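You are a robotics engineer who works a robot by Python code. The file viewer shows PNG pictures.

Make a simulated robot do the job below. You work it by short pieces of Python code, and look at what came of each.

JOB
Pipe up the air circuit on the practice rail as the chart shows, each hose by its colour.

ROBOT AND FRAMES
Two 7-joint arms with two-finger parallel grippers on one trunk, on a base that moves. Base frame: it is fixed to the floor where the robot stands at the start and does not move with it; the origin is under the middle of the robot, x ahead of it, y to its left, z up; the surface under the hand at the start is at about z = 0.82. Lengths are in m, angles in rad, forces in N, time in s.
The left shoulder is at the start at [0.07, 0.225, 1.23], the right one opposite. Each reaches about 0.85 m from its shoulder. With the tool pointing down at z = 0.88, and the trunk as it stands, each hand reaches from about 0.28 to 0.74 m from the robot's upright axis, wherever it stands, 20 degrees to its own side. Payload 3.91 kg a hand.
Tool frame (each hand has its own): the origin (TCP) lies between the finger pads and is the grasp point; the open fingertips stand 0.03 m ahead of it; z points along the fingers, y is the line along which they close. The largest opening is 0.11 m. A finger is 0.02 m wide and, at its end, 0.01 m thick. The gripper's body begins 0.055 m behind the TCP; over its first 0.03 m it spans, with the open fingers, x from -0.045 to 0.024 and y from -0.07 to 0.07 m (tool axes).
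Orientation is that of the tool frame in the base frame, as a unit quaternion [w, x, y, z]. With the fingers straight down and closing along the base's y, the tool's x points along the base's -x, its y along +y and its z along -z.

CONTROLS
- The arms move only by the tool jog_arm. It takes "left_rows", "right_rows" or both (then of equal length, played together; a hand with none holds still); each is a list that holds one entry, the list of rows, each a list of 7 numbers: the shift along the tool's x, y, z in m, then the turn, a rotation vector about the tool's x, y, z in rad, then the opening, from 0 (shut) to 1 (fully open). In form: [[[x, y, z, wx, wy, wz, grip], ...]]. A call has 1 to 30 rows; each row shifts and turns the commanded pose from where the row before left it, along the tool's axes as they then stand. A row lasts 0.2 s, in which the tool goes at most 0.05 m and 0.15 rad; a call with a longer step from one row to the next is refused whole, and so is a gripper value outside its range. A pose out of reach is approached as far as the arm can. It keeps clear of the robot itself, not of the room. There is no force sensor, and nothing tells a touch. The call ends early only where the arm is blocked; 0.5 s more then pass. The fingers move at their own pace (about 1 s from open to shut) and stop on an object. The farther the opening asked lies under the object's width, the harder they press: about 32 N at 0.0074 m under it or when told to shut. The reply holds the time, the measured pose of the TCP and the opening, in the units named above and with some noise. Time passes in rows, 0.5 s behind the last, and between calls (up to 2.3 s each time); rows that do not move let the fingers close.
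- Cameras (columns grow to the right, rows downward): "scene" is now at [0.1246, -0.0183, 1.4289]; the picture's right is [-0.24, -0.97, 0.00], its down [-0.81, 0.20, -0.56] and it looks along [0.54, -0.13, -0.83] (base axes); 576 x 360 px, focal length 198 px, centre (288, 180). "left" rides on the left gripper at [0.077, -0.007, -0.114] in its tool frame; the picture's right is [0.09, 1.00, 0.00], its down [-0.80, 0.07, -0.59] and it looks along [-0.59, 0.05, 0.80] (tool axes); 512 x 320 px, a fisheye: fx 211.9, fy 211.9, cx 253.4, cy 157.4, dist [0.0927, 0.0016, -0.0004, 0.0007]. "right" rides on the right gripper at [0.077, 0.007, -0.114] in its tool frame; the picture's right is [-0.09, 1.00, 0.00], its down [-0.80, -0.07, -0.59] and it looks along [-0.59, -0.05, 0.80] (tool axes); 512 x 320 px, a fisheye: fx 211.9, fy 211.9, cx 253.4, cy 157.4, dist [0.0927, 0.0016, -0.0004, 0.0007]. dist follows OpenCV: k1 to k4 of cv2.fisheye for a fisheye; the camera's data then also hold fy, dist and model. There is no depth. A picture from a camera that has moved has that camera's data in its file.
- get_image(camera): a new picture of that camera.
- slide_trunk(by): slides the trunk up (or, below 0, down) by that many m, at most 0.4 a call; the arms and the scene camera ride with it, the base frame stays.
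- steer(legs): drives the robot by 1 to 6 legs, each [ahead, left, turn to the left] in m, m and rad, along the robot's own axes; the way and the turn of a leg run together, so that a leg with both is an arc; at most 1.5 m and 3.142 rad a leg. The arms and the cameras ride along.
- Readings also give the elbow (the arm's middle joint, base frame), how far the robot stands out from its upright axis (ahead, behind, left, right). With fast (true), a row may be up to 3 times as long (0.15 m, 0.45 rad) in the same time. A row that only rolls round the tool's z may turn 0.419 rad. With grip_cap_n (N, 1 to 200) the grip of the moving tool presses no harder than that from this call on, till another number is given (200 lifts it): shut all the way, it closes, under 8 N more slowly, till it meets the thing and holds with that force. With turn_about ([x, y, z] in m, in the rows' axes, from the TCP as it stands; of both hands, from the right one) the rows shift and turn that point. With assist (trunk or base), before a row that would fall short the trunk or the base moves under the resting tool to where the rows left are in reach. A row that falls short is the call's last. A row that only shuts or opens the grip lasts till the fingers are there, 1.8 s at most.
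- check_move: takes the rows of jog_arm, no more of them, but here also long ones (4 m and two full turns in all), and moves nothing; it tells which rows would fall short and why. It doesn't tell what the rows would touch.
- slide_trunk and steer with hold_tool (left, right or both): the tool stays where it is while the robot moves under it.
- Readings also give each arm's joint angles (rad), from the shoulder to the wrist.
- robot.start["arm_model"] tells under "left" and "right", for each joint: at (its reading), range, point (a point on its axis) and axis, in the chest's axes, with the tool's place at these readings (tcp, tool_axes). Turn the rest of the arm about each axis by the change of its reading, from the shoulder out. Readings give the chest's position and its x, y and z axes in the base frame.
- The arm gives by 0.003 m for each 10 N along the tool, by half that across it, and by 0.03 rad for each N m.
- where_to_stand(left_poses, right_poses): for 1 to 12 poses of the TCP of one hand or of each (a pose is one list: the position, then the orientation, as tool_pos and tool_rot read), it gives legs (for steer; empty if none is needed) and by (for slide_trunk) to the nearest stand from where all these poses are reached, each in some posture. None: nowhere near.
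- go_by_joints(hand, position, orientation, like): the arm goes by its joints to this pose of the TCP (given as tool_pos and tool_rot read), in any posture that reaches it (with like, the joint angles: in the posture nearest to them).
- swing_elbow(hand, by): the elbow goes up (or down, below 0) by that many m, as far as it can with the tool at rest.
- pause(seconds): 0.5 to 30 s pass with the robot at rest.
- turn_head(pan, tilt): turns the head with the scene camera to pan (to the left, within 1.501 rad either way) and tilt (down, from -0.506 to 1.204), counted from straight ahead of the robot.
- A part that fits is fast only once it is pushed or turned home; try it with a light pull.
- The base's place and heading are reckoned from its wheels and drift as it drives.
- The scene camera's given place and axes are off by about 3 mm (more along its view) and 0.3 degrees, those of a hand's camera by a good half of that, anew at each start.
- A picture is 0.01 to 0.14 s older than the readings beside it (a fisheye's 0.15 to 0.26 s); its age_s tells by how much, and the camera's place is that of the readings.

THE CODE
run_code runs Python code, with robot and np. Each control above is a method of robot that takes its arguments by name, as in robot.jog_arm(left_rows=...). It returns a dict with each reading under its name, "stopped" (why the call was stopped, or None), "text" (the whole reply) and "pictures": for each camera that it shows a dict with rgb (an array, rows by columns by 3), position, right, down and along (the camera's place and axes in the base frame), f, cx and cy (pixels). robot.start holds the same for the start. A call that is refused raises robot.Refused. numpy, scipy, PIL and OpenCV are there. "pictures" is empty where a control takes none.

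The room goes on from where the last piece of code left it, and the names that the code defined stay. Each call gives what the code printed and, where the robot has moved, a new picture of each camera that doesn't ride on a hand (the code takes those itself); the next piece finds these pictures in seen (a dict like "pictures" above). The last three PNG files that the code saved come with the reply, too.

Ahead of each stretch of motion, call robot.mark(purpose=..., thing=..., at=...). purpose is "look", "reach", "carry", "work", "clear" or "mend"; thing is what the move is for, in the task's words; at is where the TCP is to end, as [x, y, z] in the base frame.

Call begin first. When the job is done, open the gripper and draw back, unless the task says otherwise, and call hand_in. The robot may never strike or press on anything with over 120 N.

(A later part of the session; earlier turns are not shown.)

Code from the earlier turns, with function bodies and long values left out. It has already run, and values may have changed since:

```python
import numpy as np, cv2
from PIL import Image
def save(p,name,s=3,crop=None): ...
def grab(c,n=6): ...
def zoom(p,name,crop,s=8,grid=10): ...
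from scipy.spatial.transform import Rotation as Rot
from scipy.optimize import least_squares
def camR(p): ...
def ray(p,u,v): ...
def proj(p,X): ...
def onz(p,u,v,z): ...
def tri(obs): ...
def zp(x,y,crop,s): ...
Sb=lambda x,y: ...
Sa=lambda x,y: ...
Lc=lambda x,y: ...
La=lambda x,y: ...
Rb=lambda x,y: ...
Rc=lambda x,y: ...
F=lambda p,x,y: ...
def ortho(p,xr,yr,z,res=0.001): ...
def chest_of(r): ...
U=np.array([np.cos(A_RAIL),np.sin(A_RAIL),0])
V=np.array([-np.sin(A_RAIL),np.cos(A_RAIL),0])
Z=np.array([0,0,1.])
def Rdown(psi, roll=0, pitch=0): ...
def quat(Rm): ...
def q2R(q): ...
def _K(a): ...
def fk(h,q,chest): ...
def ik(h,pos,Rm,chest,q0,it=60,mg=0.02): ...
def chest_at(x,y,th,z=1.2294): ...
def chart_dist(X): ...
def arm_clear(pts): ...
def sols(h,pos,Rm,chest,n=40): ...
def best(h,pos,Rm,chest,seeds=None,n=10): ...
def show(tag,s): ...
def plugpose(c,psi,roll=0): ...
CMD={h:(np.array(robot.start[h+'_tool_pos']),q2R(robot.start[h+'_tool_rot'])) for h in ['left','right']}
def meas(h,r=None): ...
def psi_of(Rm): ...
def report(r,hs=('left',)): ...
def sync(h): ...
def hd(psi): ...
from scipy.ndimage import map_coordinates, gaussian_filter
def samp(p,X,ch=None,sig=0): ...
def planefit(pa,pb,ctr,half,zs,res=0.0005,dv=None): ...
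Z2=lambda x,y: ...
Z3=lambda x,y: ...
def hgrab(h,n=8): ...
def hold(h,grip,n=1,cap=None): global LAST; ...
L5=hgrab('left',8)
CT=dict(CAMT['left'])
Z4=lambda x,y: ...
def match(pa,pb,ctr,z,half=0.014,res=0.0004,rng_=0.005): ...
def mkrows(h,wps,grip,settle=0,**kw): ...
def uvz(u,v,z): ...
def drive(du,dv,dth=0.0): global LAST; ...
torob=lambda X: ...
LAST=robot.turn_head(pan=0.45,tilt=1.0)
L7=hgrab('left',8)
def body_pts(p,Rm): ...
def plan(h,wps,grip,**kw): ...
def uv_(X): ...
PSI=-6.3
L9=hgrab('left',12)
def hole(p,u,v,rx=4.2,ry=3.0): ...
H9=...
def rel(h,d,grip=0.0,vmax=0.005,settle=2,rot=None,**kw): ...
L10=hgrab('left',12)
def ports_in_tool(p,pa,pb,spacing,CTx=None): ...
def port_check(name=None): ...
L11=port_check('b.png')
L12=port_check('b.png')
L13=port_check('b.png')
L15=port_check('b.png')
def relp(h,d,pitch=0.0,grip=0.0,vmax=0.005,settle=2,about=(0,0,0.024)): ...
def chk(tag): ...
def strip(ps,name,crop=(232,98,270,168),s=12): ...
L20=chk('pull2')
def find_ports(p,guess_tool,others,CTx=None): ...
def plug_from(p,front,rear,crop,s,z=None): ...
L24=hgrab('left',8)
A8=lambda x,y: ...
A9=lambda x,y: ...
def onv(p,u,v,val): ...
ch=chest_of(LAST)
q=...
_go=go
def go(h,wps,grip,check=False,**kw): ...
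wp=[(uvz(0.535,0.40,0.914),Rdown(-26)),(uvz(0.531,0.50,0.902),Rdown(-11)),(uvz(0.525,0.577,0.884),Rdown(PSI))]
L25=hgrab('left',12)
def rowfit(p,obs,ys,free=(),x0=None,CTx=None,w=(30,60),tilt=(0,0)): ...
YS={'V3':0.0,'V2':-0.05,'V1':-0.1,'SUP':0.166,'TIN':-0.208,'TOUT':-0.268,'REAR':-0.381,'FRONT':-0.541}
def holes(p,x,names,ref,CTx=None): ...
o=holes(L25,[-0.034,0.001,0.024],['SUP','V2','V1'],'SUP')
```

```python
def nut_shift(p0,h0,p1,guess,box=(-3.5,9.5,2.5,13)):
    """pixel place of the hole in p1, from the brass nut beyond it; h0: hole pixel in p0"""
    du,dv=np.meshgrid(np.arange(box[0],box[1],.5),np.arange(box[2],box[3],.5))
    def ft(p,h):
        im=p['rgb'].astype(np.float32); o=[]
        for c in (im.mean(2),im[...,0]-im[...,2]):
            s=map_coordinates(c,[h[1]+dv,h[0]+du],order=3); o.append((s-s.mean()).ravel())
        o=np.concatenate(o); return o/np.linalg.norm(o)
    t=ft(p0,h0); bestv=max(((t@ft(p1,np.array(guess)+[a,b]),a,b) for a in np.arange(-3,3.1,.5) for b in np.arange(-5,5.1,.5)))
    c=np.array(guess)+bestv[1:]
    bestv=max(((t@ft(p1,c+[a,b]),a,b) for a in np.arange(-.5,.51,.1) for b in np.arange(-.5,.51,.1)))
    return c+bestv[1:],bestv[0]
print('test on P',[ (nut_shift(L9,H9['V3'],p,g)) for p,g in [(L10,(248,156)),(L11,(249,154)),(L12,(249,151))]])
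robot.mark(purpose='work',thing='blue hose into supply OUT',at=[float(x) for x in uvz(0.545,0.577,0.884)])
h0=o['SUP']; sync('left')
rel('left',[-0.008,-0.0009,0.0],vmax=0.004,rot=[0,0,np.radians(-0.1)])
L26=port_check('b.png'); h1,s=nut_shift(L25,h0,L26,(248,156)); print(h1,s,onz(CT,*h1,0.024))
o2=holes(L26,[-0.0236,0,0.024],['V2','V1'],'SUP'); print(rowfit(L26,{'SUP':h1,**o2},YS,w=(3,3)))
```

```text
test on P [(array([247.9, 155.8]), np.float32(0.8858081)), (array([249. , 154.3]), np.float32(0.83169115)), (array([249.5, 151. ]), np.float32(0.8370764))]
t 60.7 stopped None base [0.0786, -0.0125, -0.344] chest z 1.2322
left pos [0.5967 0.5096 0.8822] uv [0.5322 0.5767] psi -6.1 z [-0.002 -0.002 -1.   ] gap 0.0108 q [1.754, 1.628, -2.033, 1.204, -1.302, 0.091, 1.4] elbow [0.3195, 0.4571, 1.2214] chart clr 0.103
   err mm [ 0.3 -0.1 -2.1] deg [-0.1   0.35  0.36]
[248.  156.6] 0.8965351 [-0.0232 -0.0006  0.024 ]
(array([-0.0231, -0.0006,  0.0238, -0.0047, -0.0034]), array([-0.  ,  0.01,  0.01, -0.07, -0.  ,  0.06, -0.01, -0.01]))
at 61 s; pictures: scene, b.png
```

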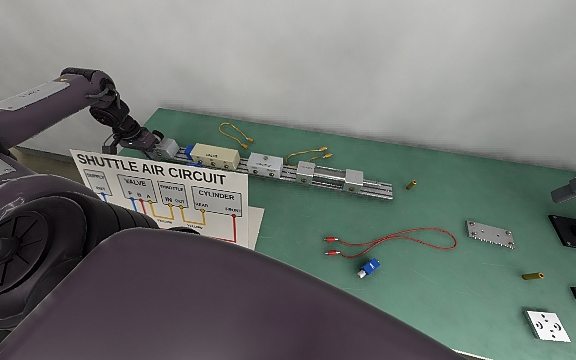

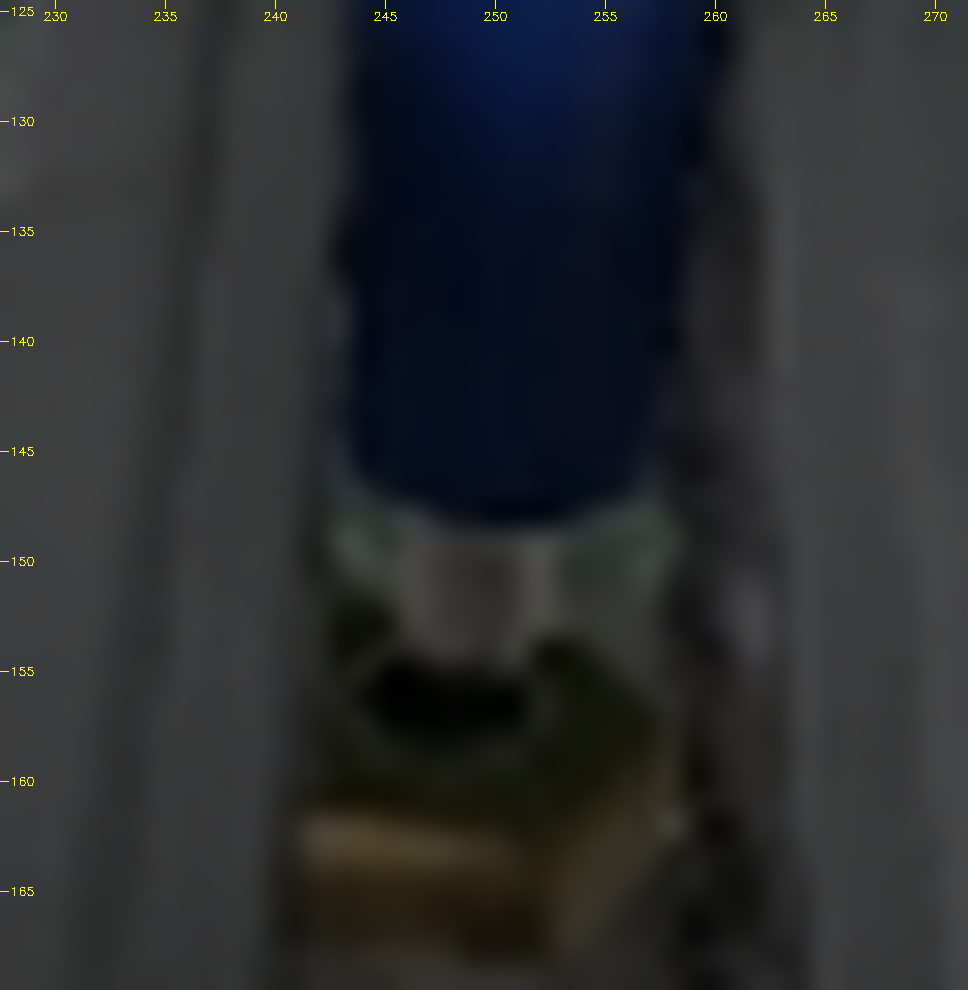

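```python
def seat(p0,h0,xport,dy,dz,xfront,zplug=0.024,h='left',press=0.0125):
    """tip in, check, press home, light pull. xport: port's x in the tool now; xfront: x of the sleeve's front"""
    CTx=CT if h=='left' else CTR
    gap=(xfront-0.0095)-xport; p,Rm=CMD[h]; d1=gap+0.0075
    go(h,[(p+Rm@np.array([-min(0.0015,gap/2),dy,dz]),Rm),(p+Rm@np.array([-d1,dy,dz]),Rm)],0.0,vmax=0.0035,ease=False,settle=1)
    a=hgrab(h,10); h1,s=nut_shift(p0,h0,a,proj(CTx,[xfront-0.0065,0,zplug])); x1=onz(CTx,*h1,zplug); depth=x1[0]-(xfront-0.0095)
    print('ENTER',h1,'%.2f'%s,x1,'depth %.1f mm'%(depth*1000))
    if depth<0.002: strip([p0,a],'a.png'); return False
    relp(h,[-(0.0095+press-0.0075),0,0],pitch=-1.2,vmax=0.005,settle=1)
    b=hgrab(h,10); h2,s=nut_shift(p0,h0,b,proj(CTx,[xfront,0,zplug]),box=(-3.5,9.5,5.5,13)); x2=onz(CTx,*h2,zplug); print('PRESS',h2,'%.2f'%s,x2)
    if x2[0]<xfront-0.0015: strip([a,b],'a.png'); return False
    relp(h,[press+0.003,0,0],pitch=1.2,vmax=0.008,settle=1)
    c=hgrab(h,10); h3,s=nut_shift(b,h2,c,h2,box=(-3.5,9.5,5.5,13)); print('PULL',h3,'%.2f'%s,onz(CTx,*h3,zplug))
    strip([a,b,c],'a.png'); return True
seat(L25,h0,-0.0232,-0.0005,0.0,-0.011)
```

```text
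t 61.8 stopped None base [0.0785, -0.0125, -0.344] chest z 1.2319
left pos [0.6043 0.5076 0.8831] uv [0.5399 0.5756] psi -6.0 z [-0.01  -0.003 -1.   ] gap 0.0108 q [1.74, 1.585, -2.04, 1.161, -1.299, 0.117, 1.401] elbow [0.3308, 0.4533, 1.2238] chart clr 0.106
   err mm [-2.2 -0.5 -1.3] deg [-0.18  0.81  0.48]
ENTER [249.3055 150.2324] 0.92 [-0.0169 -0.      0.024 ] depth 3.6 mm
t 62.7 stopped None base [0.0764, -0.014, -0.341] chest z 1.2295
left pos [0.6098 0.5084 0.8822] uv [0.5453 0.577 ] psi -6.1 z [-0.012 -0.005 -1.   ] gap 0.0108 q [1.721, 1.541, -2.047, 1.114, -1.29, 0.15, 1.4] elbow [0.3428, 0.4499, 1.2257] chart clr 0.107
   err mm [-10.6   1.9  -2.2] deg [-0.16  2.13  0.36]
PRESS [249.844  144.2604] 0.66 [-0.0113 -0.0001  0.024 ]
t 63.5 stopped None base [0.0772, -0.0116, -0.351] chest z 1.2305
left pos [0.6094 0.5082 0.8821] uv [0.5449 0.5768] psi -6.2 z [ 0.002  0.004 -1.   ] gap 0.0108 q [1.73, 1.59, -2.023, 1.171, -1.29, 0.106, 1.405] elbow [0.3328, 0.4528, 1.2225] chart clr 0.105
   err mm [ 3.9  0.  -1.9] deg [0.23 0.1  0.25]
PULL [249.644  144.2604] 0.75 [-0.0113 -0.0002  0.024 ]
at 64 s; pictures: scene, a.png
```

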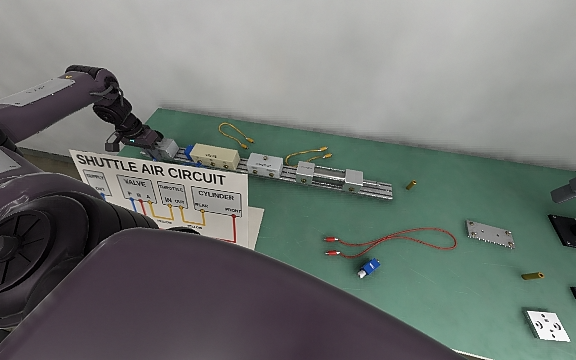

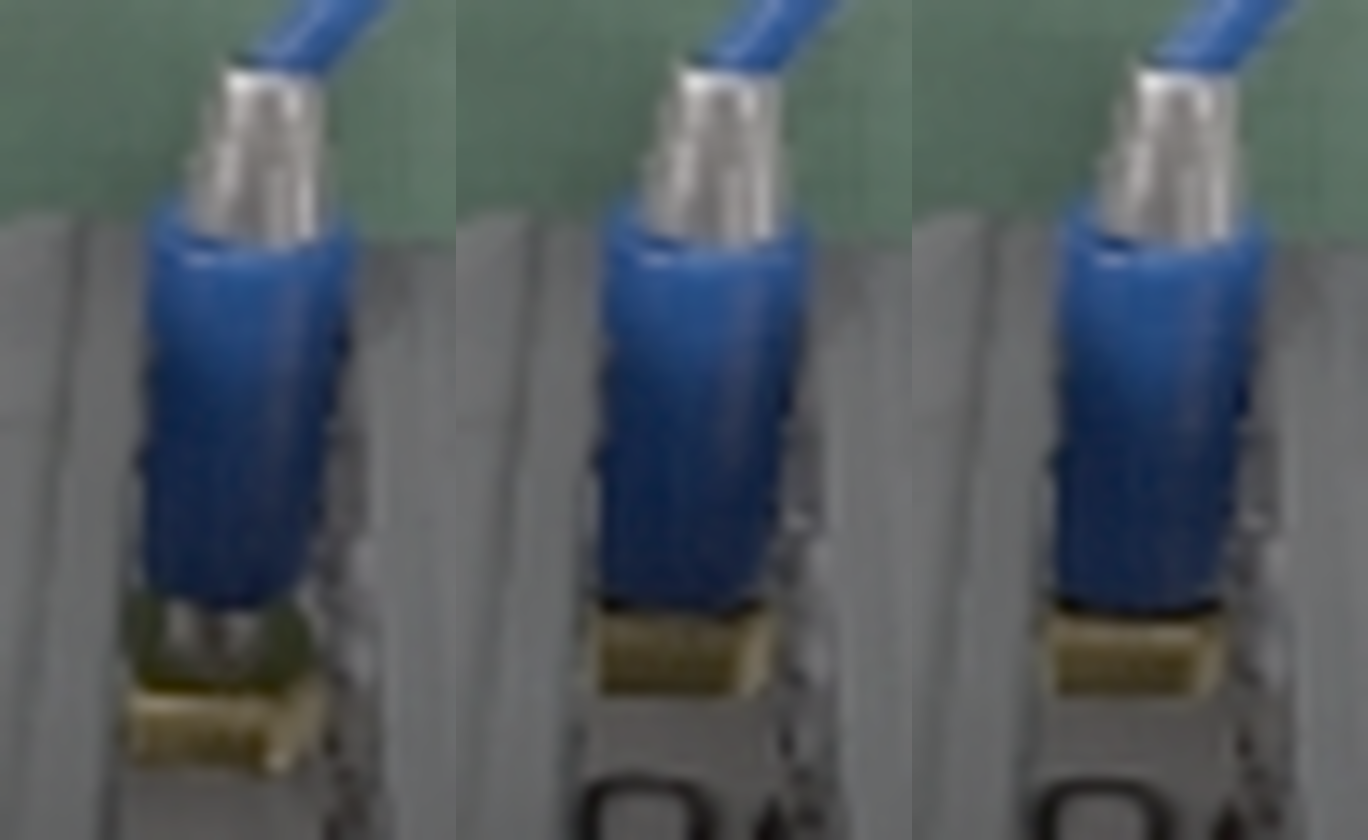

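```python
def orthouv(p,ur,vr,z,res=0.0004):
    us=np.arange(ur[1],ur[0],-res); vs=np.arange(vr[1],vr[0],-res); A,B=np.meshgrid(us,vs,indexing='ij')
    X=A[...,None]*U+B[...,None]*V+z*Z; uv=proj(p,X).astype(np.float32); im=cv2.remap(p['rgb'],uv[...,0],uv[...,1],cv2.INTER_CUBIC)
    st=0.05
    for x in np.arange(np.ceil(ur[0]/st)*st,ur[1],st):
        r=int((ur[1]-x)/res); cv2.line(im,(0,r),(12,r),(255,255,0)); cv2.putText(im,'%.2f'%x,(14,r+4),0,.45,(255,255,0))
    for y in np.arange(np.ceil(vr[0]/st)*st,vr[1],st):
        c=int((vr[1]-y)/res); cv2.line(im,(c,0),(c,12),(255,255,0)); cv2.putText(im,'%.2f'%y,(c-16,26),0,.45,(255,255,0))
    return im
Image.fromarray(orthouv(L7,(0.5,0.9),(-0.12,0.52),0.826)).save('b.png')
def qpath(h,wps,grip,**kw):
    q=np.array(LAST[h+'_joint angles']); ch=chest_of(LAST)
    for p,Rm in mkrows(h,wps,grip,**kw)[1]:
        q,ok=ik(h,p,Rm,ch,q,30,0.0); print('   ',uv_(p).round(3),'%.0f'%psi_of(Rm),q.round(2),ok,'%.3f %.3f'%(arm_clear(fk(h,q,ch)[0]),chart_dist(body_pts(p,Rm)).min()))
tp,tR=meas('left')
wp=[(tp+[0,0,0.03],tR),(uvz(0.565,0.50,0.94),Rdown(-25)),(uvz(0.66,0.36,0.955),Rdown(-90)),(uvz(0.697,0.297,0.90),Rdown(-120))]
qpath('left',wp,0.03,start=(tp,tR))
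```

```text
[0.545 0.577 0.901] -6 [ 1.76  1.59 -1.99  1.17 -1.36  0.08  1.39] True 0.115 0.057
    [0.55  0.557 0.919] -11 [ 1.8   1.61 -1.95  1.24 -1.43  0.04  1.36] True 0.124 0.054
    [0.558 0.528 0.93 ] -18 [ 1.82  1.6  -1.93  1.33 -1.46  0.02  1.33] True 0.130 0.058
    [0.565 0.5   0.94 ] -25 [ 0.49  1.59 -0.6   1.41 -1.47  0.03  1.31] False 0.140 0.066
    [0.576 0.484 0.942] -32 [-0.3   1.71  0.07  1.45 -1.35  0.16  1.28] True 0.159 0.076
    [0.586 0.469 0.943] -39 [-0.44  1.79  0.13  1.48 -1.27  0.23  1.23] True 0.171 0.089
    [0.596 0.454 0.945] -46 [-0.52  1.86  0.17  1.49 -1.22  0.28  1.18] True 0.181 0.103
    [0.606 0.439 0.947] -53 [-0.59  1.92  0.2   1.5  -1.17  0.31  1.12] True 0.190 0.119
    [0.617 0.424 0.948] -60 [-0.65  1.98  0.23  1.5  -1.13  0.35  1.05] True 0.198 0.137
    [0.627 0.409 0.95 ] -67 [-0.7   2.04  0.25  1.5  -1.09  0.38  0.99] True 0.205 0.149
    [0.637 0.394 0.951] -74 [-0.74  2.09  0.27  1.49 -1.06  0.41  0.92] True 0.213 0.158
    [0.647 0.379 0.953] -81 [-0.78  2.15  0.29  1.48 -1.03  0.44  0.84] True 0.220 0.168
    [0.658 0.363 0.955] -88 [-0.82  2.2   0.31  1.47 -1.    0.47  0.77] True 0.226 0.180
    [0.667 0.349 0.945] -95 [-0.87  2.25  0.32  1.45 -0.95  0.49  0.7 ] True 0.226 0.190
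    [0.675 0.334 0.932] -102 [-0.94  2.3   0.34  1.43 -0.89  0.5   0.63] True 0.222 0.196
    [0.684 0.319 0.919] -109 [-1.    2.35  0.35  1.4  -0.84  0.51  0.56] True 0.218 0.203
    [0.693 0.304 0.906] -116 [-1.05  2.4   0.35  1.36 -0.79  0.52  0.49] True 0.213 0.212
    [0.697 0.297 0.9  ] -120 [-1.08  2.43  0.36  1.34 -0.76  0.53  0.45] True 0.210 0.217
at 64 s; pictures: b.png
```

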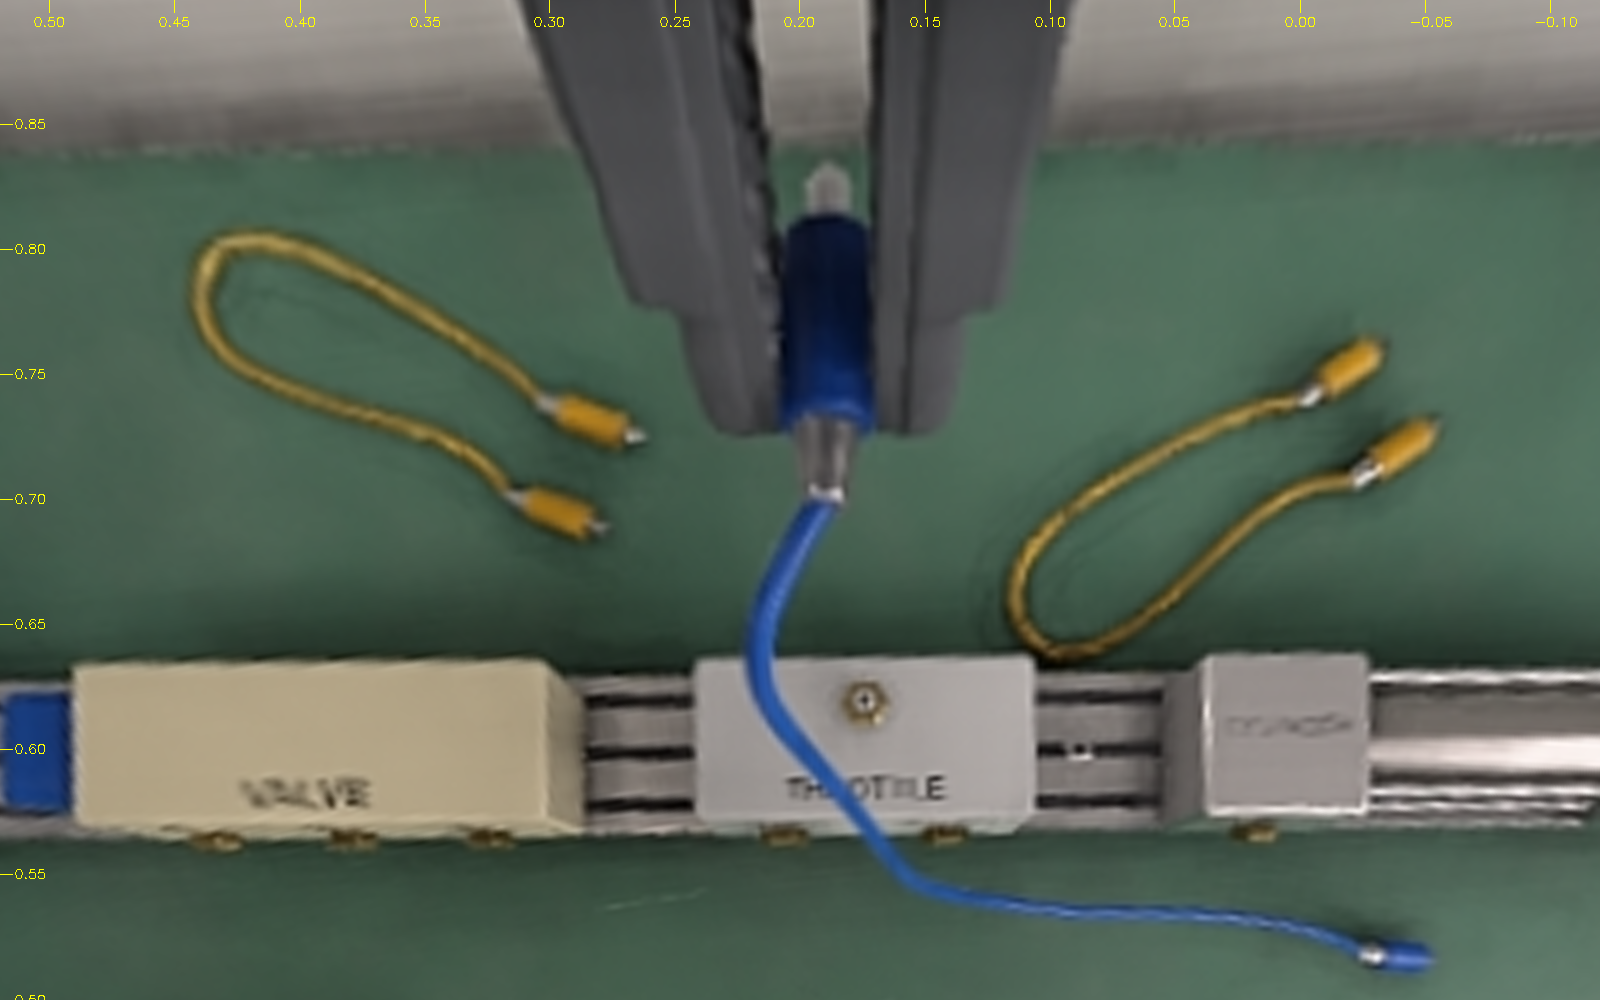

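```python
def qpath(h,wps,grip,dz=0,q=None,every=1,ch=None,**kw):
    q=np.array(LAST[h+'_joint angles']) if q is None else q; ch=ch or chest_of(LAST); ch=(ch[0]+[0,0,dz],ch[1])
    ps=mkrows(h,wps,grip,**kw)[1]
    for i,(p,Rm) in enumerate(ps):
        q,ok=ik(h,p,Rm,ch,q,30,0.0)
        if i%every==0 or i==len(ps)-1 or not ok: print('   ',uv_(p).round(3),'%.0f'%psi_of(Rm),q.round(2),ok,'%.3f %.3f'%(arm_clear(fk(h,q,ch)[0]),chart_dist(body_pts(p,Rm)).min()))
    return q
wp=[(uvz(0.565,0.50,0.94),Rdown(-25)),(uvz(0.655,0.36,0.95),Rdown(-88)),(uvz(0.6945,0.297,0.895),Rdown(-116)),(uvz(0.6945,0.297,0.85),Rdown(-116))]
qpath('left',wp,0.03,dz=0.05,every=2,start=(tp+[0,0,0.05],tR))
```

```text
[0.549 0.562 0.934] -10 [ 1.73  1.58 -2.02  1.21 -1.29  0.1   1.39] True 0.155 0.053
    [0.565 0.501 0.94 ] -25 [ 1.75  1.55 -2.01  1.38 -1.32  0.05  1.32] True 0.162 0.065
    [0.586 0.468 0.942] -39 [ 1.74  1.48 -2.01  1.4  -1.31  0.06  1.16] True 0.170 0.089
    [0.607 0.435 0.945] -54 [ 1.74  1.39 -2.02  1.4  -1.3   0.07  0.99] True 0.179 0.121
    [0.628 0.402 0.947] -69 [ 1.74  1.29 -2.02  1.39 -1.29  0.09  0.81] True 0.188 0.150
    [0.649 0.369 0.949] -84 [ 1.74  1.19 -2.04  1.36 -1.28  0.12  0.63] True 0.198 0.170
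    [0.67  0.336 0.929] -99 [ 1.69  1.06 -2.06  1.29 -1.21  0.16  0.44] True 0.199 0.194
    [0.691 0.303 0.9  ] -113 [ 1.62  0.92 -2.1   1.19 -1.13  0.2   0.24] True 0.196 0.213
    [0.694 0.297 0.85 ] -116 [ 1.5   0.84 -2.12  1.08 -1.02  0.23  0.21] True 0.175 0.237
at 64 s; pictures: none, as the robot has not moved
```

```python
robot.mark(purpose='clear',thing='blue hose in supply OUT',at=[float(x) for x in uvz(0.543,0.577,0.933)])
hold('left',0.028)
L27=hgrab('left',6)
LAST=robot.slide_trunk(by=0.05); report(LAST); sync('left'); sync('right')
robot.mark(purpose='reach',thing='left yellow hose',at=[float(x) for x in uvz(0.6945,0.297,0.85)])
wp=[(uvz(0.565,0.50,0.945),Rdown(-25)),(uvz(0.655,0.36,0.95),Rdown(-88)),(uvz(0.6945,0.297,0.88),Rdown(-116))]
plan('left',wp,0.032,settle=2)
go('left',wp,0.032,settle=2)
L28=hgrab('left',8); save(L28,'a.png',3); zoom(L28,'b.png',(215,80,295,160),13); zoom(L27,'c.png',(215,95,295,175),13)
```

```text
t 64.3 stopped None base [0.0767, -0.0118, -0.35] chest z 1.2313
left pos [0.606  0.5067 0.8841] uv [0.5417 0.5749] psi -6.1 z [-0.002  0.002 -1.   ] gap 0.0277 q [1.728, 1.585, -2.025, 1.168, -1.297, 0.11, 1.405] elbow [0.3339, 0.4522, 1.2217] chart clr 0.106
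t 65.5 stopped None base [0.0768, -0.0117, -0.35] chest z 1.28
left pos [0.6069 0.5077 0.9315] uv [0.5425 0.576 ] psi -6.1 z [-0.006  0.004 -1.   ] gap 0.0277 q [1.775, 1.587, -2.072, 1.166, -1.299, 0.11, 1.403] elbow [0.3356, 0.452, 1.2755] chart clr 0.152
18 rows: every row is in reach
  min arm-axis clr 0.155, hand clr 0.052 end q [ 1.6   0.87 -2.16  1.14 -1.06  0.24  0.22] elbow [0.49 0.31 1.27]
t 69.3 stopped None base [0.0768, -0.0117, -0.35] chest z 1.281
left pos [0.7239 0.2101 0.8836] uv [0.6939 0.2943] psi -116.1 z [ 0.005 -0.008 -1.   ] gap 0.0321 q [1.614, 0.897, -2.149, 1.183, -1.056, 0.223, 0.227] elbow [0.4827, 0.3202, 1.2771] chart clr 0.193
   err mm [-0.9 -2.6  3.6] deg [-0.49 -0.3  -0.09]
at 69 s; pictures: scene, a.png, b.png, c.png
```

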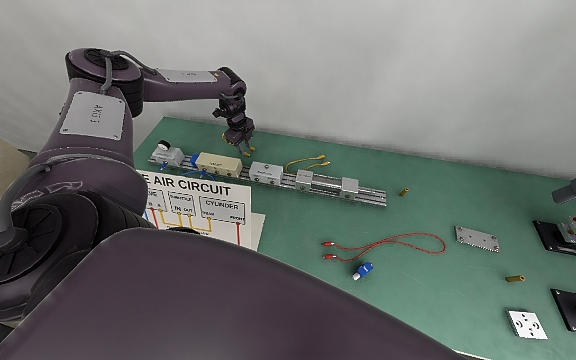

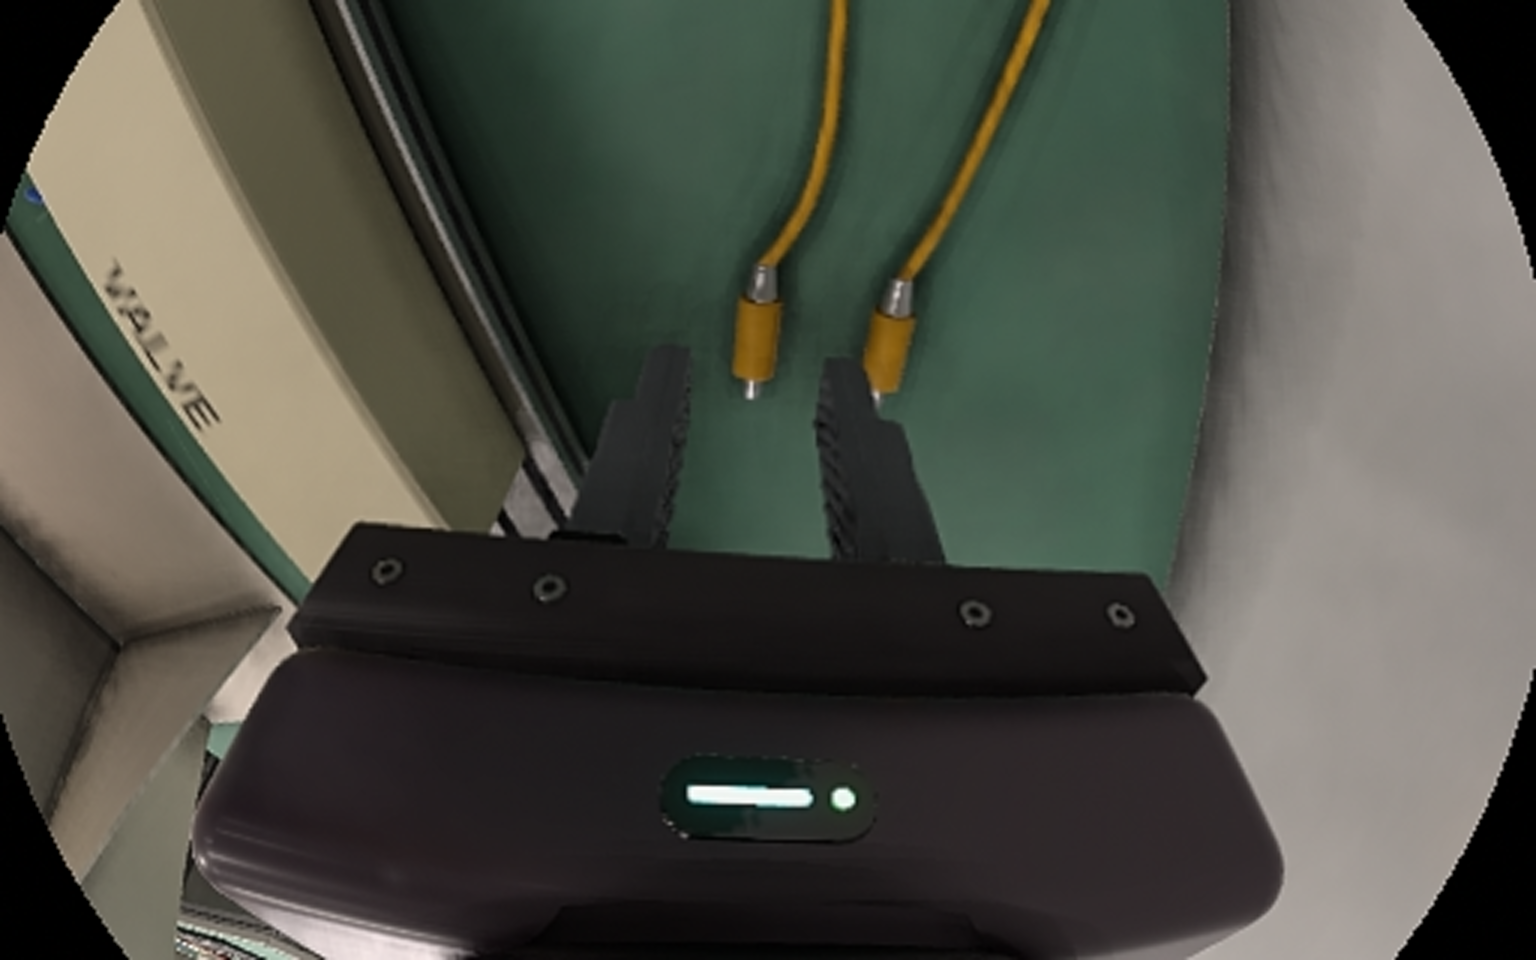

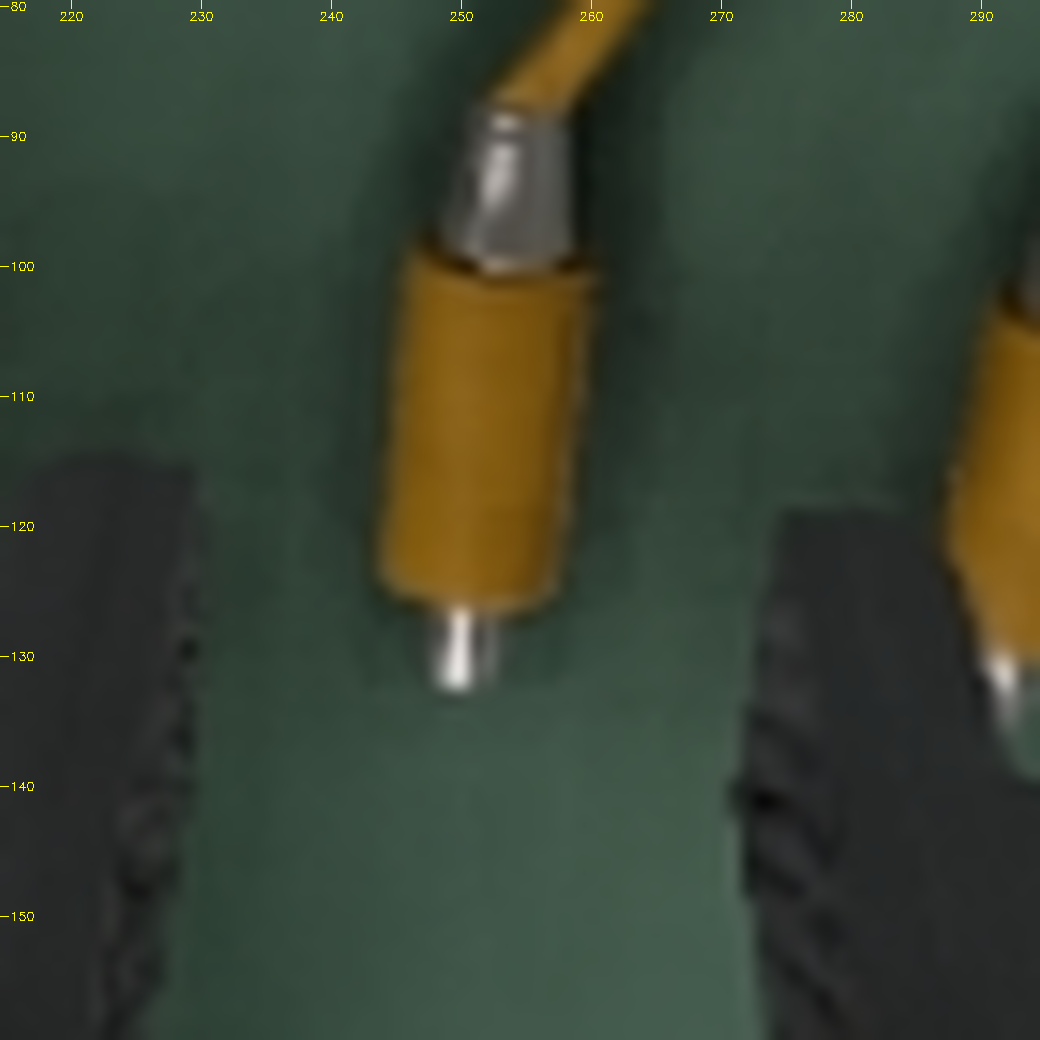

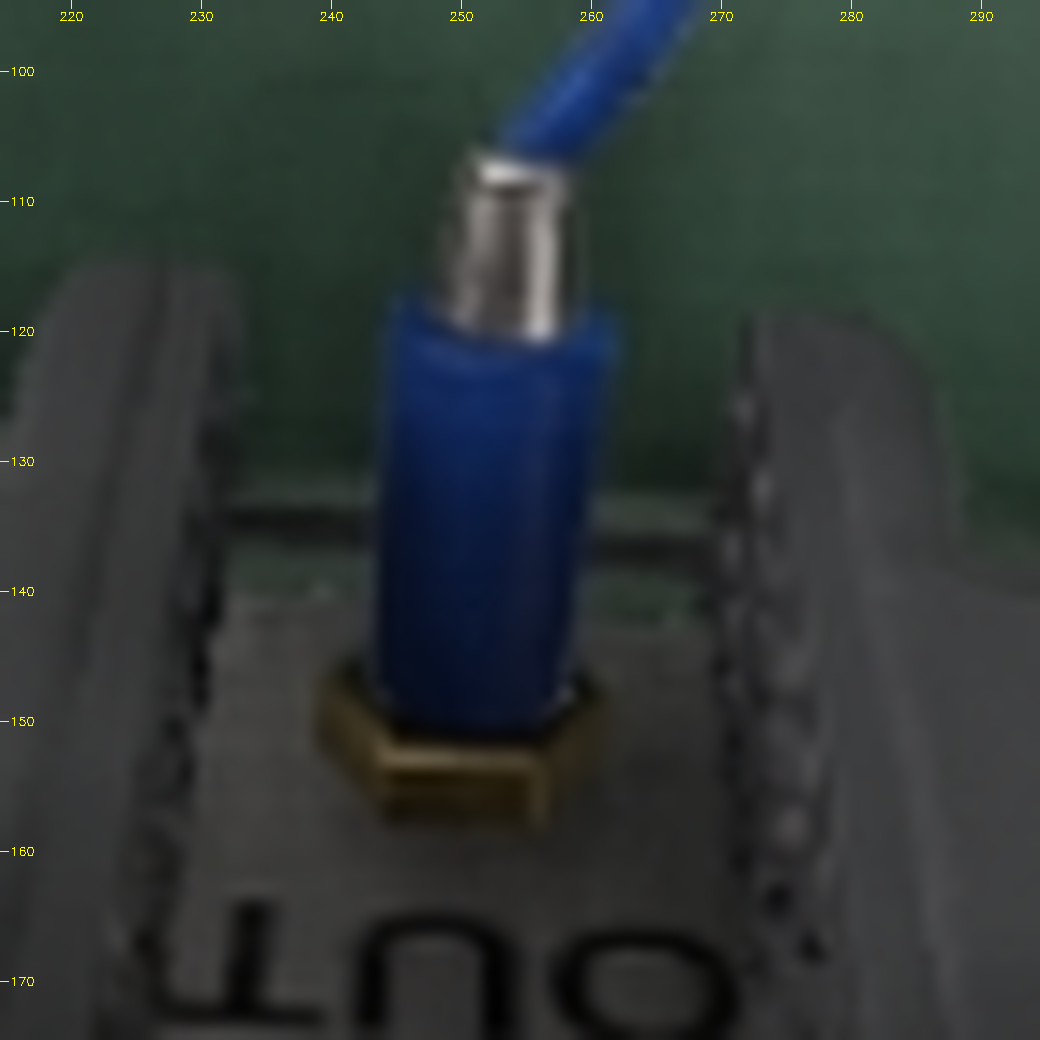

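```python
c,ps=plug_from(L28,(472,612),(503,284),(215,80),13)
sync('left')
g=c-0.0015*hd(ps)
go('left',[([g[0],g[1],0.862],Rdown(ps)),([g[0],g[1],0.8488],Rdown(ps))],0.032,vmax=0.012,ease=False)
hold('left',0.0)
L29=hgrab('left',8); strip([L5,L24,L29],'a.png',s=12)
```

```text
front [0.69   0.2854 0.832 ] len 0.0239 psi -116.1 in tool [ 0.0025 -0.0012  0.0516]
t 70.1 stopped None base [0.0768, -0.0117, -0.35] chest z 1.281
left pos [0.7253 0.2172 0.8488] uv [0.6945 0.3016] psi -116.1 z [ 0.003  0.002 -1.   ] gap 0.0322 q [1.527, 0.857, -2.15, 1.101, -0.995, 0.232, 0.215] elbow [0.4868, 0.3105, 1.2592] chart clr 0.178
   err mm [0.4 3.5 0. ] deg [ 0.12 -0.19  0.06]
t 71.1 stopped None base [0.0768, -0.0117, -0.35] chest z 1.281
left pos [0.7246 0.2153 0.8501] uv [0.694  0.2996] psi -116.1 z [ 0.002  0.001 -1.   ] gap 0.0109 q [1.525, 0.852, -2.15, 1.098, -0.997, 0.234, 0.215] elbow [0.4872, 0.3073, 1.2635] chart clr 0.177
at 71 s; pictures: scene, a.png
```

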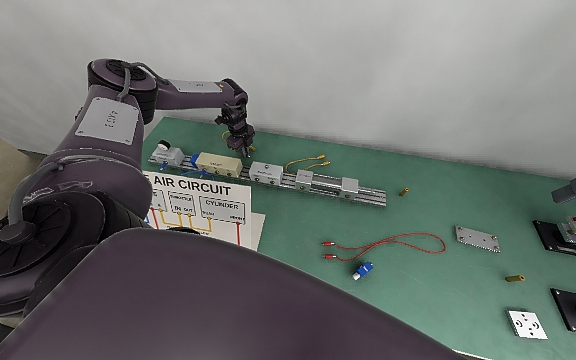

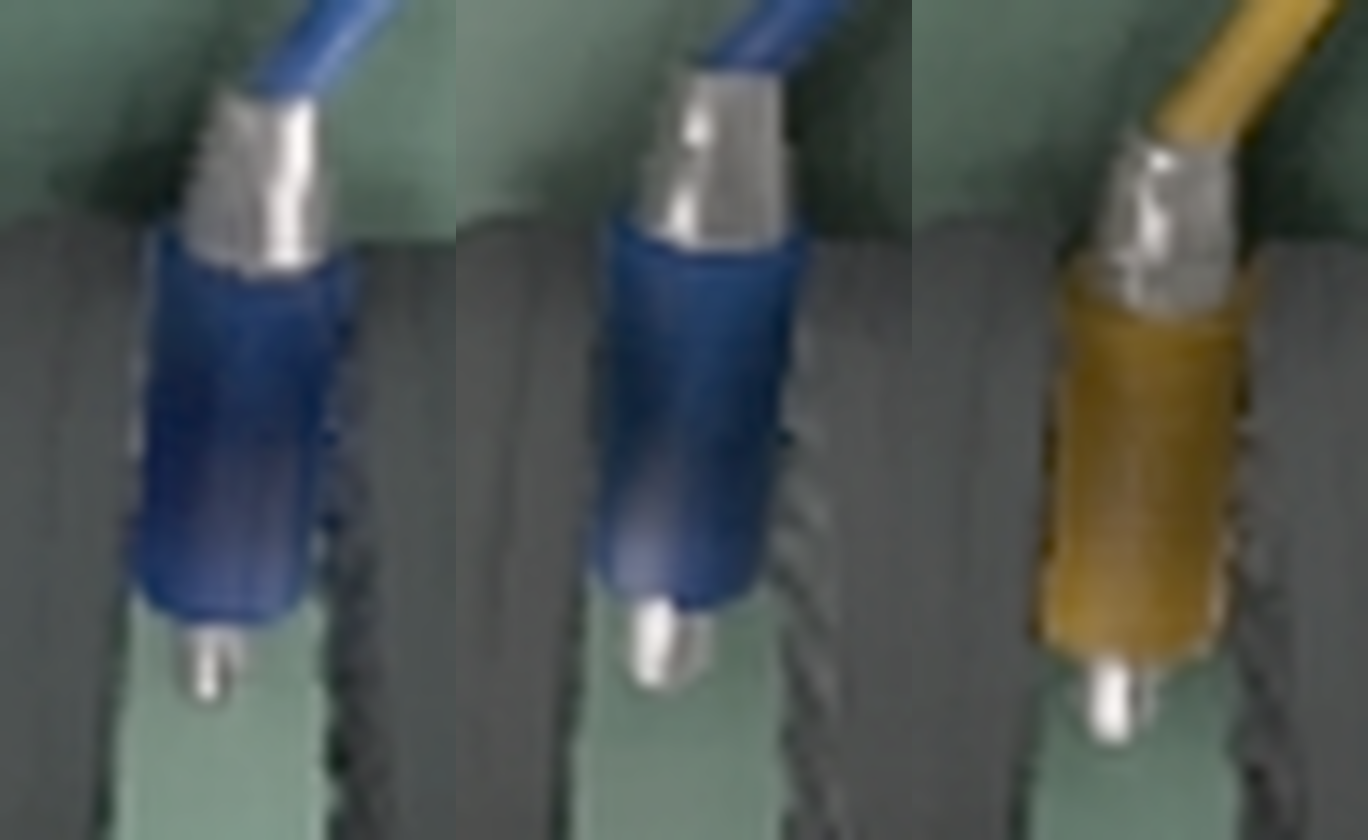

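```python
tp,tR=meas('left')
for pit in [0,-20]:
    print('pitch',pit)
    def Rt(psi,lean,towards=0):  # lean the fingers outward (toward heading 'towards' from U)
        ax=Rot.from_euler('z',towards,degrees=True).as_matrix()@V
        return Rot.from_rotvec(ax*np.radians(lean)).as_matrix()@Rdown(psi)
    wp1=[(tp+[0,0,0.06],tR),(uvz(0.68,0.27,1.15),Rt(-95,pit/2)),(uvz(0.65,0.20,1.31),Rt(-80,pit)),(uvz(0.53,-0.04,1.31),Rt(-60,pit))]
    q=qpath('left',wp1,0,every=3,start=(tp,tR))
```

```text
pitch 0
    [0.694 0.3   0.87 ] -116 [ 1.57  0.86 -2.15  1.12 -1.04  0.24  0.21] True 0.186 0.227
    [0.69  0.29  0.987] -109 [ 1.82  0.96 -2.09  1.29 -1.31  0.22  0.33] True 0.229 0.200
    [0.683 0.276 1.104] -99 [ 2.18  0.89 -2.26  1.36 -1.46  0.4   0.54] True 0.268 0.213
    [0.668 0.242 1.215] -89 [ 2.52  0.66 -2.55  1.37 -1.46  0.73  0.76] True 0.289 0.262
    [0.661 0.226 1.25 ] -86 [ 2.59  0.6  -2.57  1.39 -1.47  0.8   0.84] False 0.289 0.283
    [0.655 0.211 1.286] -82 [ 2.65  0.55 -2.57  1.41 -1.47  0.85  0.94] False 0.289 0.308
    [0.644 0.189 1.31 ] -79 [ 2.7   0.49 -2.57  1.42 -1.47  0.92  1.03] False 0.289 0.322
    [0.627 0.154 1.31 ] -76 [ 2.71  0.41 -2.57  1.43 -1.47  1.    1.13] False 0.289 0.313
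    [0.592 0.083 1.31 ] -70 [ 2.71  0.34 -2.42  1.5  -1.47  1.04  1.42] True 0.289 0.306
    [ 0.539 -0.022  1.31 ] -61 [ 2.64  0.22 -2.15  1.52 -1.46  1.04  1.87] True 0.289 0.339
    [ 0.53 -0.04  1.31] -60 [ 2.63  0.19 -2.12  1.5  -1.46  1.04  1.94] True 0.289 0.345
pitch -20
    [0.694 0.3   0.87 ] -116 [ 1.57  0.86 -2.15  1.12 -1.04  0.24  0.21] True 0.186 0.227
    [0.69  0.29  0.987] -109 [ 1.83  1.01 -2.08  1.36 -1.27  0.17  0.36] True 0.229 0.194
    [0.683 0.276 1.104] -99 [ 2.1   1.06 -2.04  1.5  -1.47  0.17  0.6 ] True 0.258 0.202
    [0.668 0.242 1.215] -89 [ 2.53  0.93 -2.29  1.62 -1.46  0.35  0.91] True 0.287 0.240
    [0.644 0.189 1.31 ] -80 [ 2.75  0.75 -2.33  1.66 -1.47  0.5   1.21] True 0.289 0.288
    [0.592 0.083 1.31 ] -72 [ 2.71  0.6  -2.13  1.8  -1.45  0.56  1.71] True 0.289 0.273
    [ 0.539 -0.022  1.31 ] -63 [ 2.65  0.36 -1.95  1.78 -1.43  0.63  2.14] True 0.289 0.307
    [ 0.53 -0.04  1.31] -62 [ 2.64  0.31 -1.92  1.76 -1.43  0.64  2.2 ] True 0.289 0.313
at 71 s; pictures: none, as the robot has not moved
```

```python
sync('left'); tp,tR=CMD['left']
wp1=[(tp+[0,0,0.05],tR),(uvz(0.695,0.28,1.08),Rt(-100,-17)),(uvz(0.68,0.25,1.25),Rt(-88,-30)),(uvz(0.64,0.17,1.295),Rt(-80,-30)),(uvz(0.535,-0.04,1.29),Rt(-60,-25))]
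q=qpath('left',wp1,0,every=3)
plan('left',wp1,0.0)
```

```text
[0.694 0.3   0.87 ] -116 [ 1.57  0.86 -2.15  1.12 -1.04  0.24  0.21] True 0.186 0.227
    [0.694 0.29  0.986] -108 [ 1.83  1.07 -2.07  1.44 -1.2   0.09  0.4 ] True 0.226 0.191
    [0.693 0.276 1.102] -98 [ 2.05  1.18 -1.96  1.65 -1.36 -0.02  0.65] True 0.249 0.201
    [0.683 0.256 1.216] -91 [ 2.39  1.15 -2.04  1.75 -1.46  0.03  0.89] True 0.276 0.234
    [0.647 0.184 1.287] -83 [ 2.65  0.93 -2.15  1.85 -1.47  0.21  1.29] True 0.289 0.254
    [0.596 0.082 1.293] -74 [ 2.63  0.68 -2.02  1.93 -1.46  0.35  1.78] True 0.289 0.245
    [ 0.544 -0.023  1.29 ] -64 [ 2.57  0.4  -1.87  1.87 -1.46  0.46  2.21] True 0.289 0.278
    [ 0.535 -0.04   1.29 ] -63 [ 2.56  0.35 -1.85  1.84 -1.46  0.47  2.27] True 0.289 0.285
20 rows: every row is in reach
  min arm-axis clr 0.186, hand clr 0.189 end q [ 2.56  0.35 -1.85  1.84 -1.46  0.48  2.27] elbow [0.4  0.2  1.52]
at 71 s; pictures: scene
```

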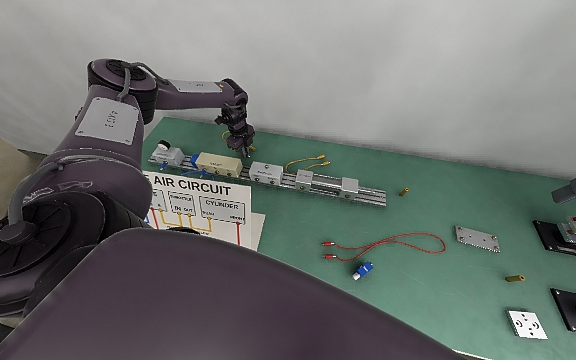

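```python
robot.mark(purpose='carry',thing='left yellow hose to valve A',at=[float(x) for x in uvz(0.523,0.311,0.884)])
go('left',wp1,0.0,vmax=0.035,settle=1)
S6=grab('scene',1); save(S6,'a.png',3); L30=hgrab('left',2); save(L30,'b.png',2)
```

```text
t 77.1 stopped None base [0.0768, -0.0117, -0.35] chest z 1.2813
left pos [ 0.5256 -0.1026  1.2878] uv [ 0.5341 -0.0396] psi -62.9 z [ 0.42  -0.05  -0.906] gap 0.0109 q [2.681, 0.33, -1.969, 1.895, -1.323, 0.546, 2.323] elbow [0.374, 0.2031, 1.5366] chart clr 0.289
   err mm [-0.9  0.5 -2.2] deg [ 0.11 -0.04 -0.19]
at 79 s; pictures: scene, a.png, b.png
```

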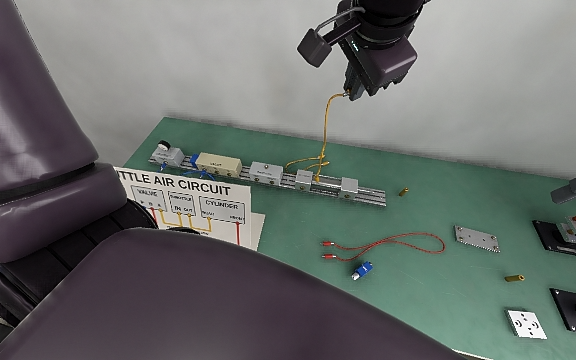

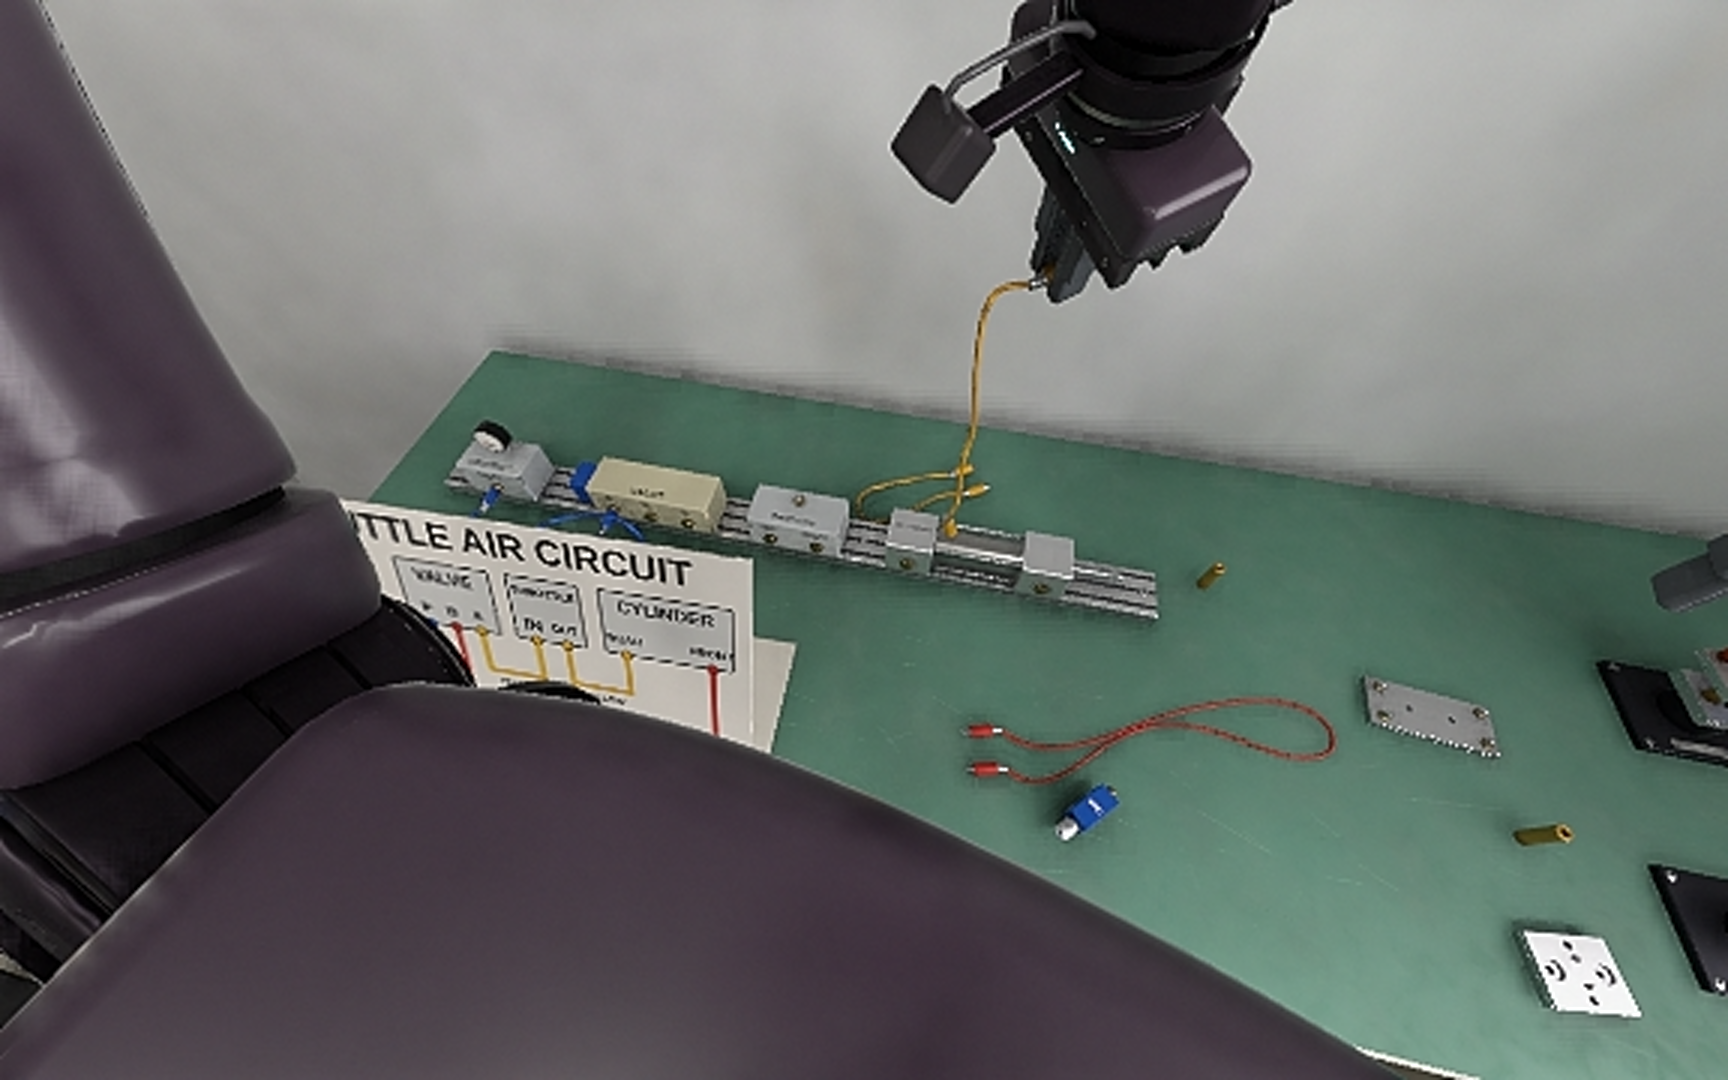

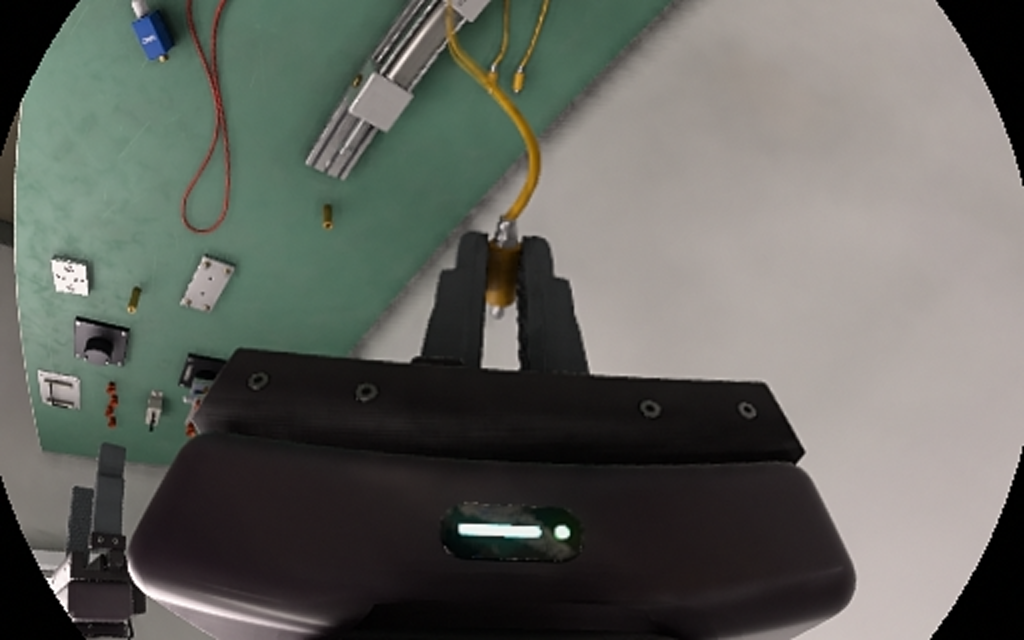

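```python
print([uv_(onz(S6,317,176,z)) for z in (0.91,0.93,0.95)])
sync('left')
wp=[(uvz(0.51,-0.075,1.19),Rt(-60,-14)),(uvz(0.515,0.0,1.11),Rt(-55,-5)),(uvz(0.548,0.20,0.97),Rdown(-35)),(uvz(0.53,0.275,0.91),Rdown(-14)),(uvz(0.521,0.311,0.884),Rdown(PSI))]
q=qpath('left',wp,0,every=2,vmax=0.035)
plan('left',wp,0.0,vmax=0.035,settle=2)
```

```text
[array([ 0.589 , -0.0154,  0.91  ]), array([ 0.5753, -0.0149,  0.93  ]), array([ 0.5615, -0.0144,  0.95  ])]
    [ 0.53  -0.045  1.272] -62 [ 2.64  0.31 -1.97  1.89 -1.3   0.54  2.35] True 0.289 0.274
    [ 0.515 -0.068  1.211] -61 [ 2.5   0.26 -1.97  1.9  -1.23  0.53  2.45] True 0.289 0.241
    [ 0.512 -0.044  1.157] -58 [ 2.4   0.34 -2.02  1.97 -1.18  0.48  2.48] True 0.288 0.190
    [0.515 0.002 1.109] -55 [ 2.32  0.47 -2.12  2.05 -1.13  0.43  2.46] True 0.231 0.137
    [0.524 0.057 1.07 ] -49 [ 2.29  0.62 -2.24  2.1  -1.12  0.33  2.43] True 0.182 0.089
    [0.533 0.112 1.032] -44 [ 2.26  0.77 -2.36  2.11 -1.1   0.23  2.36] True 0.149 0.049
    [0.542 0.166 0.994] -38 [ 2.23  0.9  -2.48  2.07 -1.07  0.16  2.27] True 0.141 0.030
    [0.543 0.22  0.954] -29 [ 2.18  1.05 -2.57  2.01 -1.05  0.08  2.24] True 0.138 0.030
    [0.531 0.271 0.913] -15 [ 2.09  1.23 -2.57  1.96 -1.05 -0.03  2.29] True 0.128 0.024
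    [0.521 0.311 0.884] -6 [ 2.02  1.35 -2.57  1.9  -1.02 -0.08  2.28] True 0.121 0.034
21 rows: every row is in reach
  min arm-axis clr 0.121, hand clr 0.024 end q [ 2.02  1.35 -2.56  1.9  -1.02 -0.08  2.28] elbow [0.39 0.42 1.3 ]
at 81 s; pictures: scene
```

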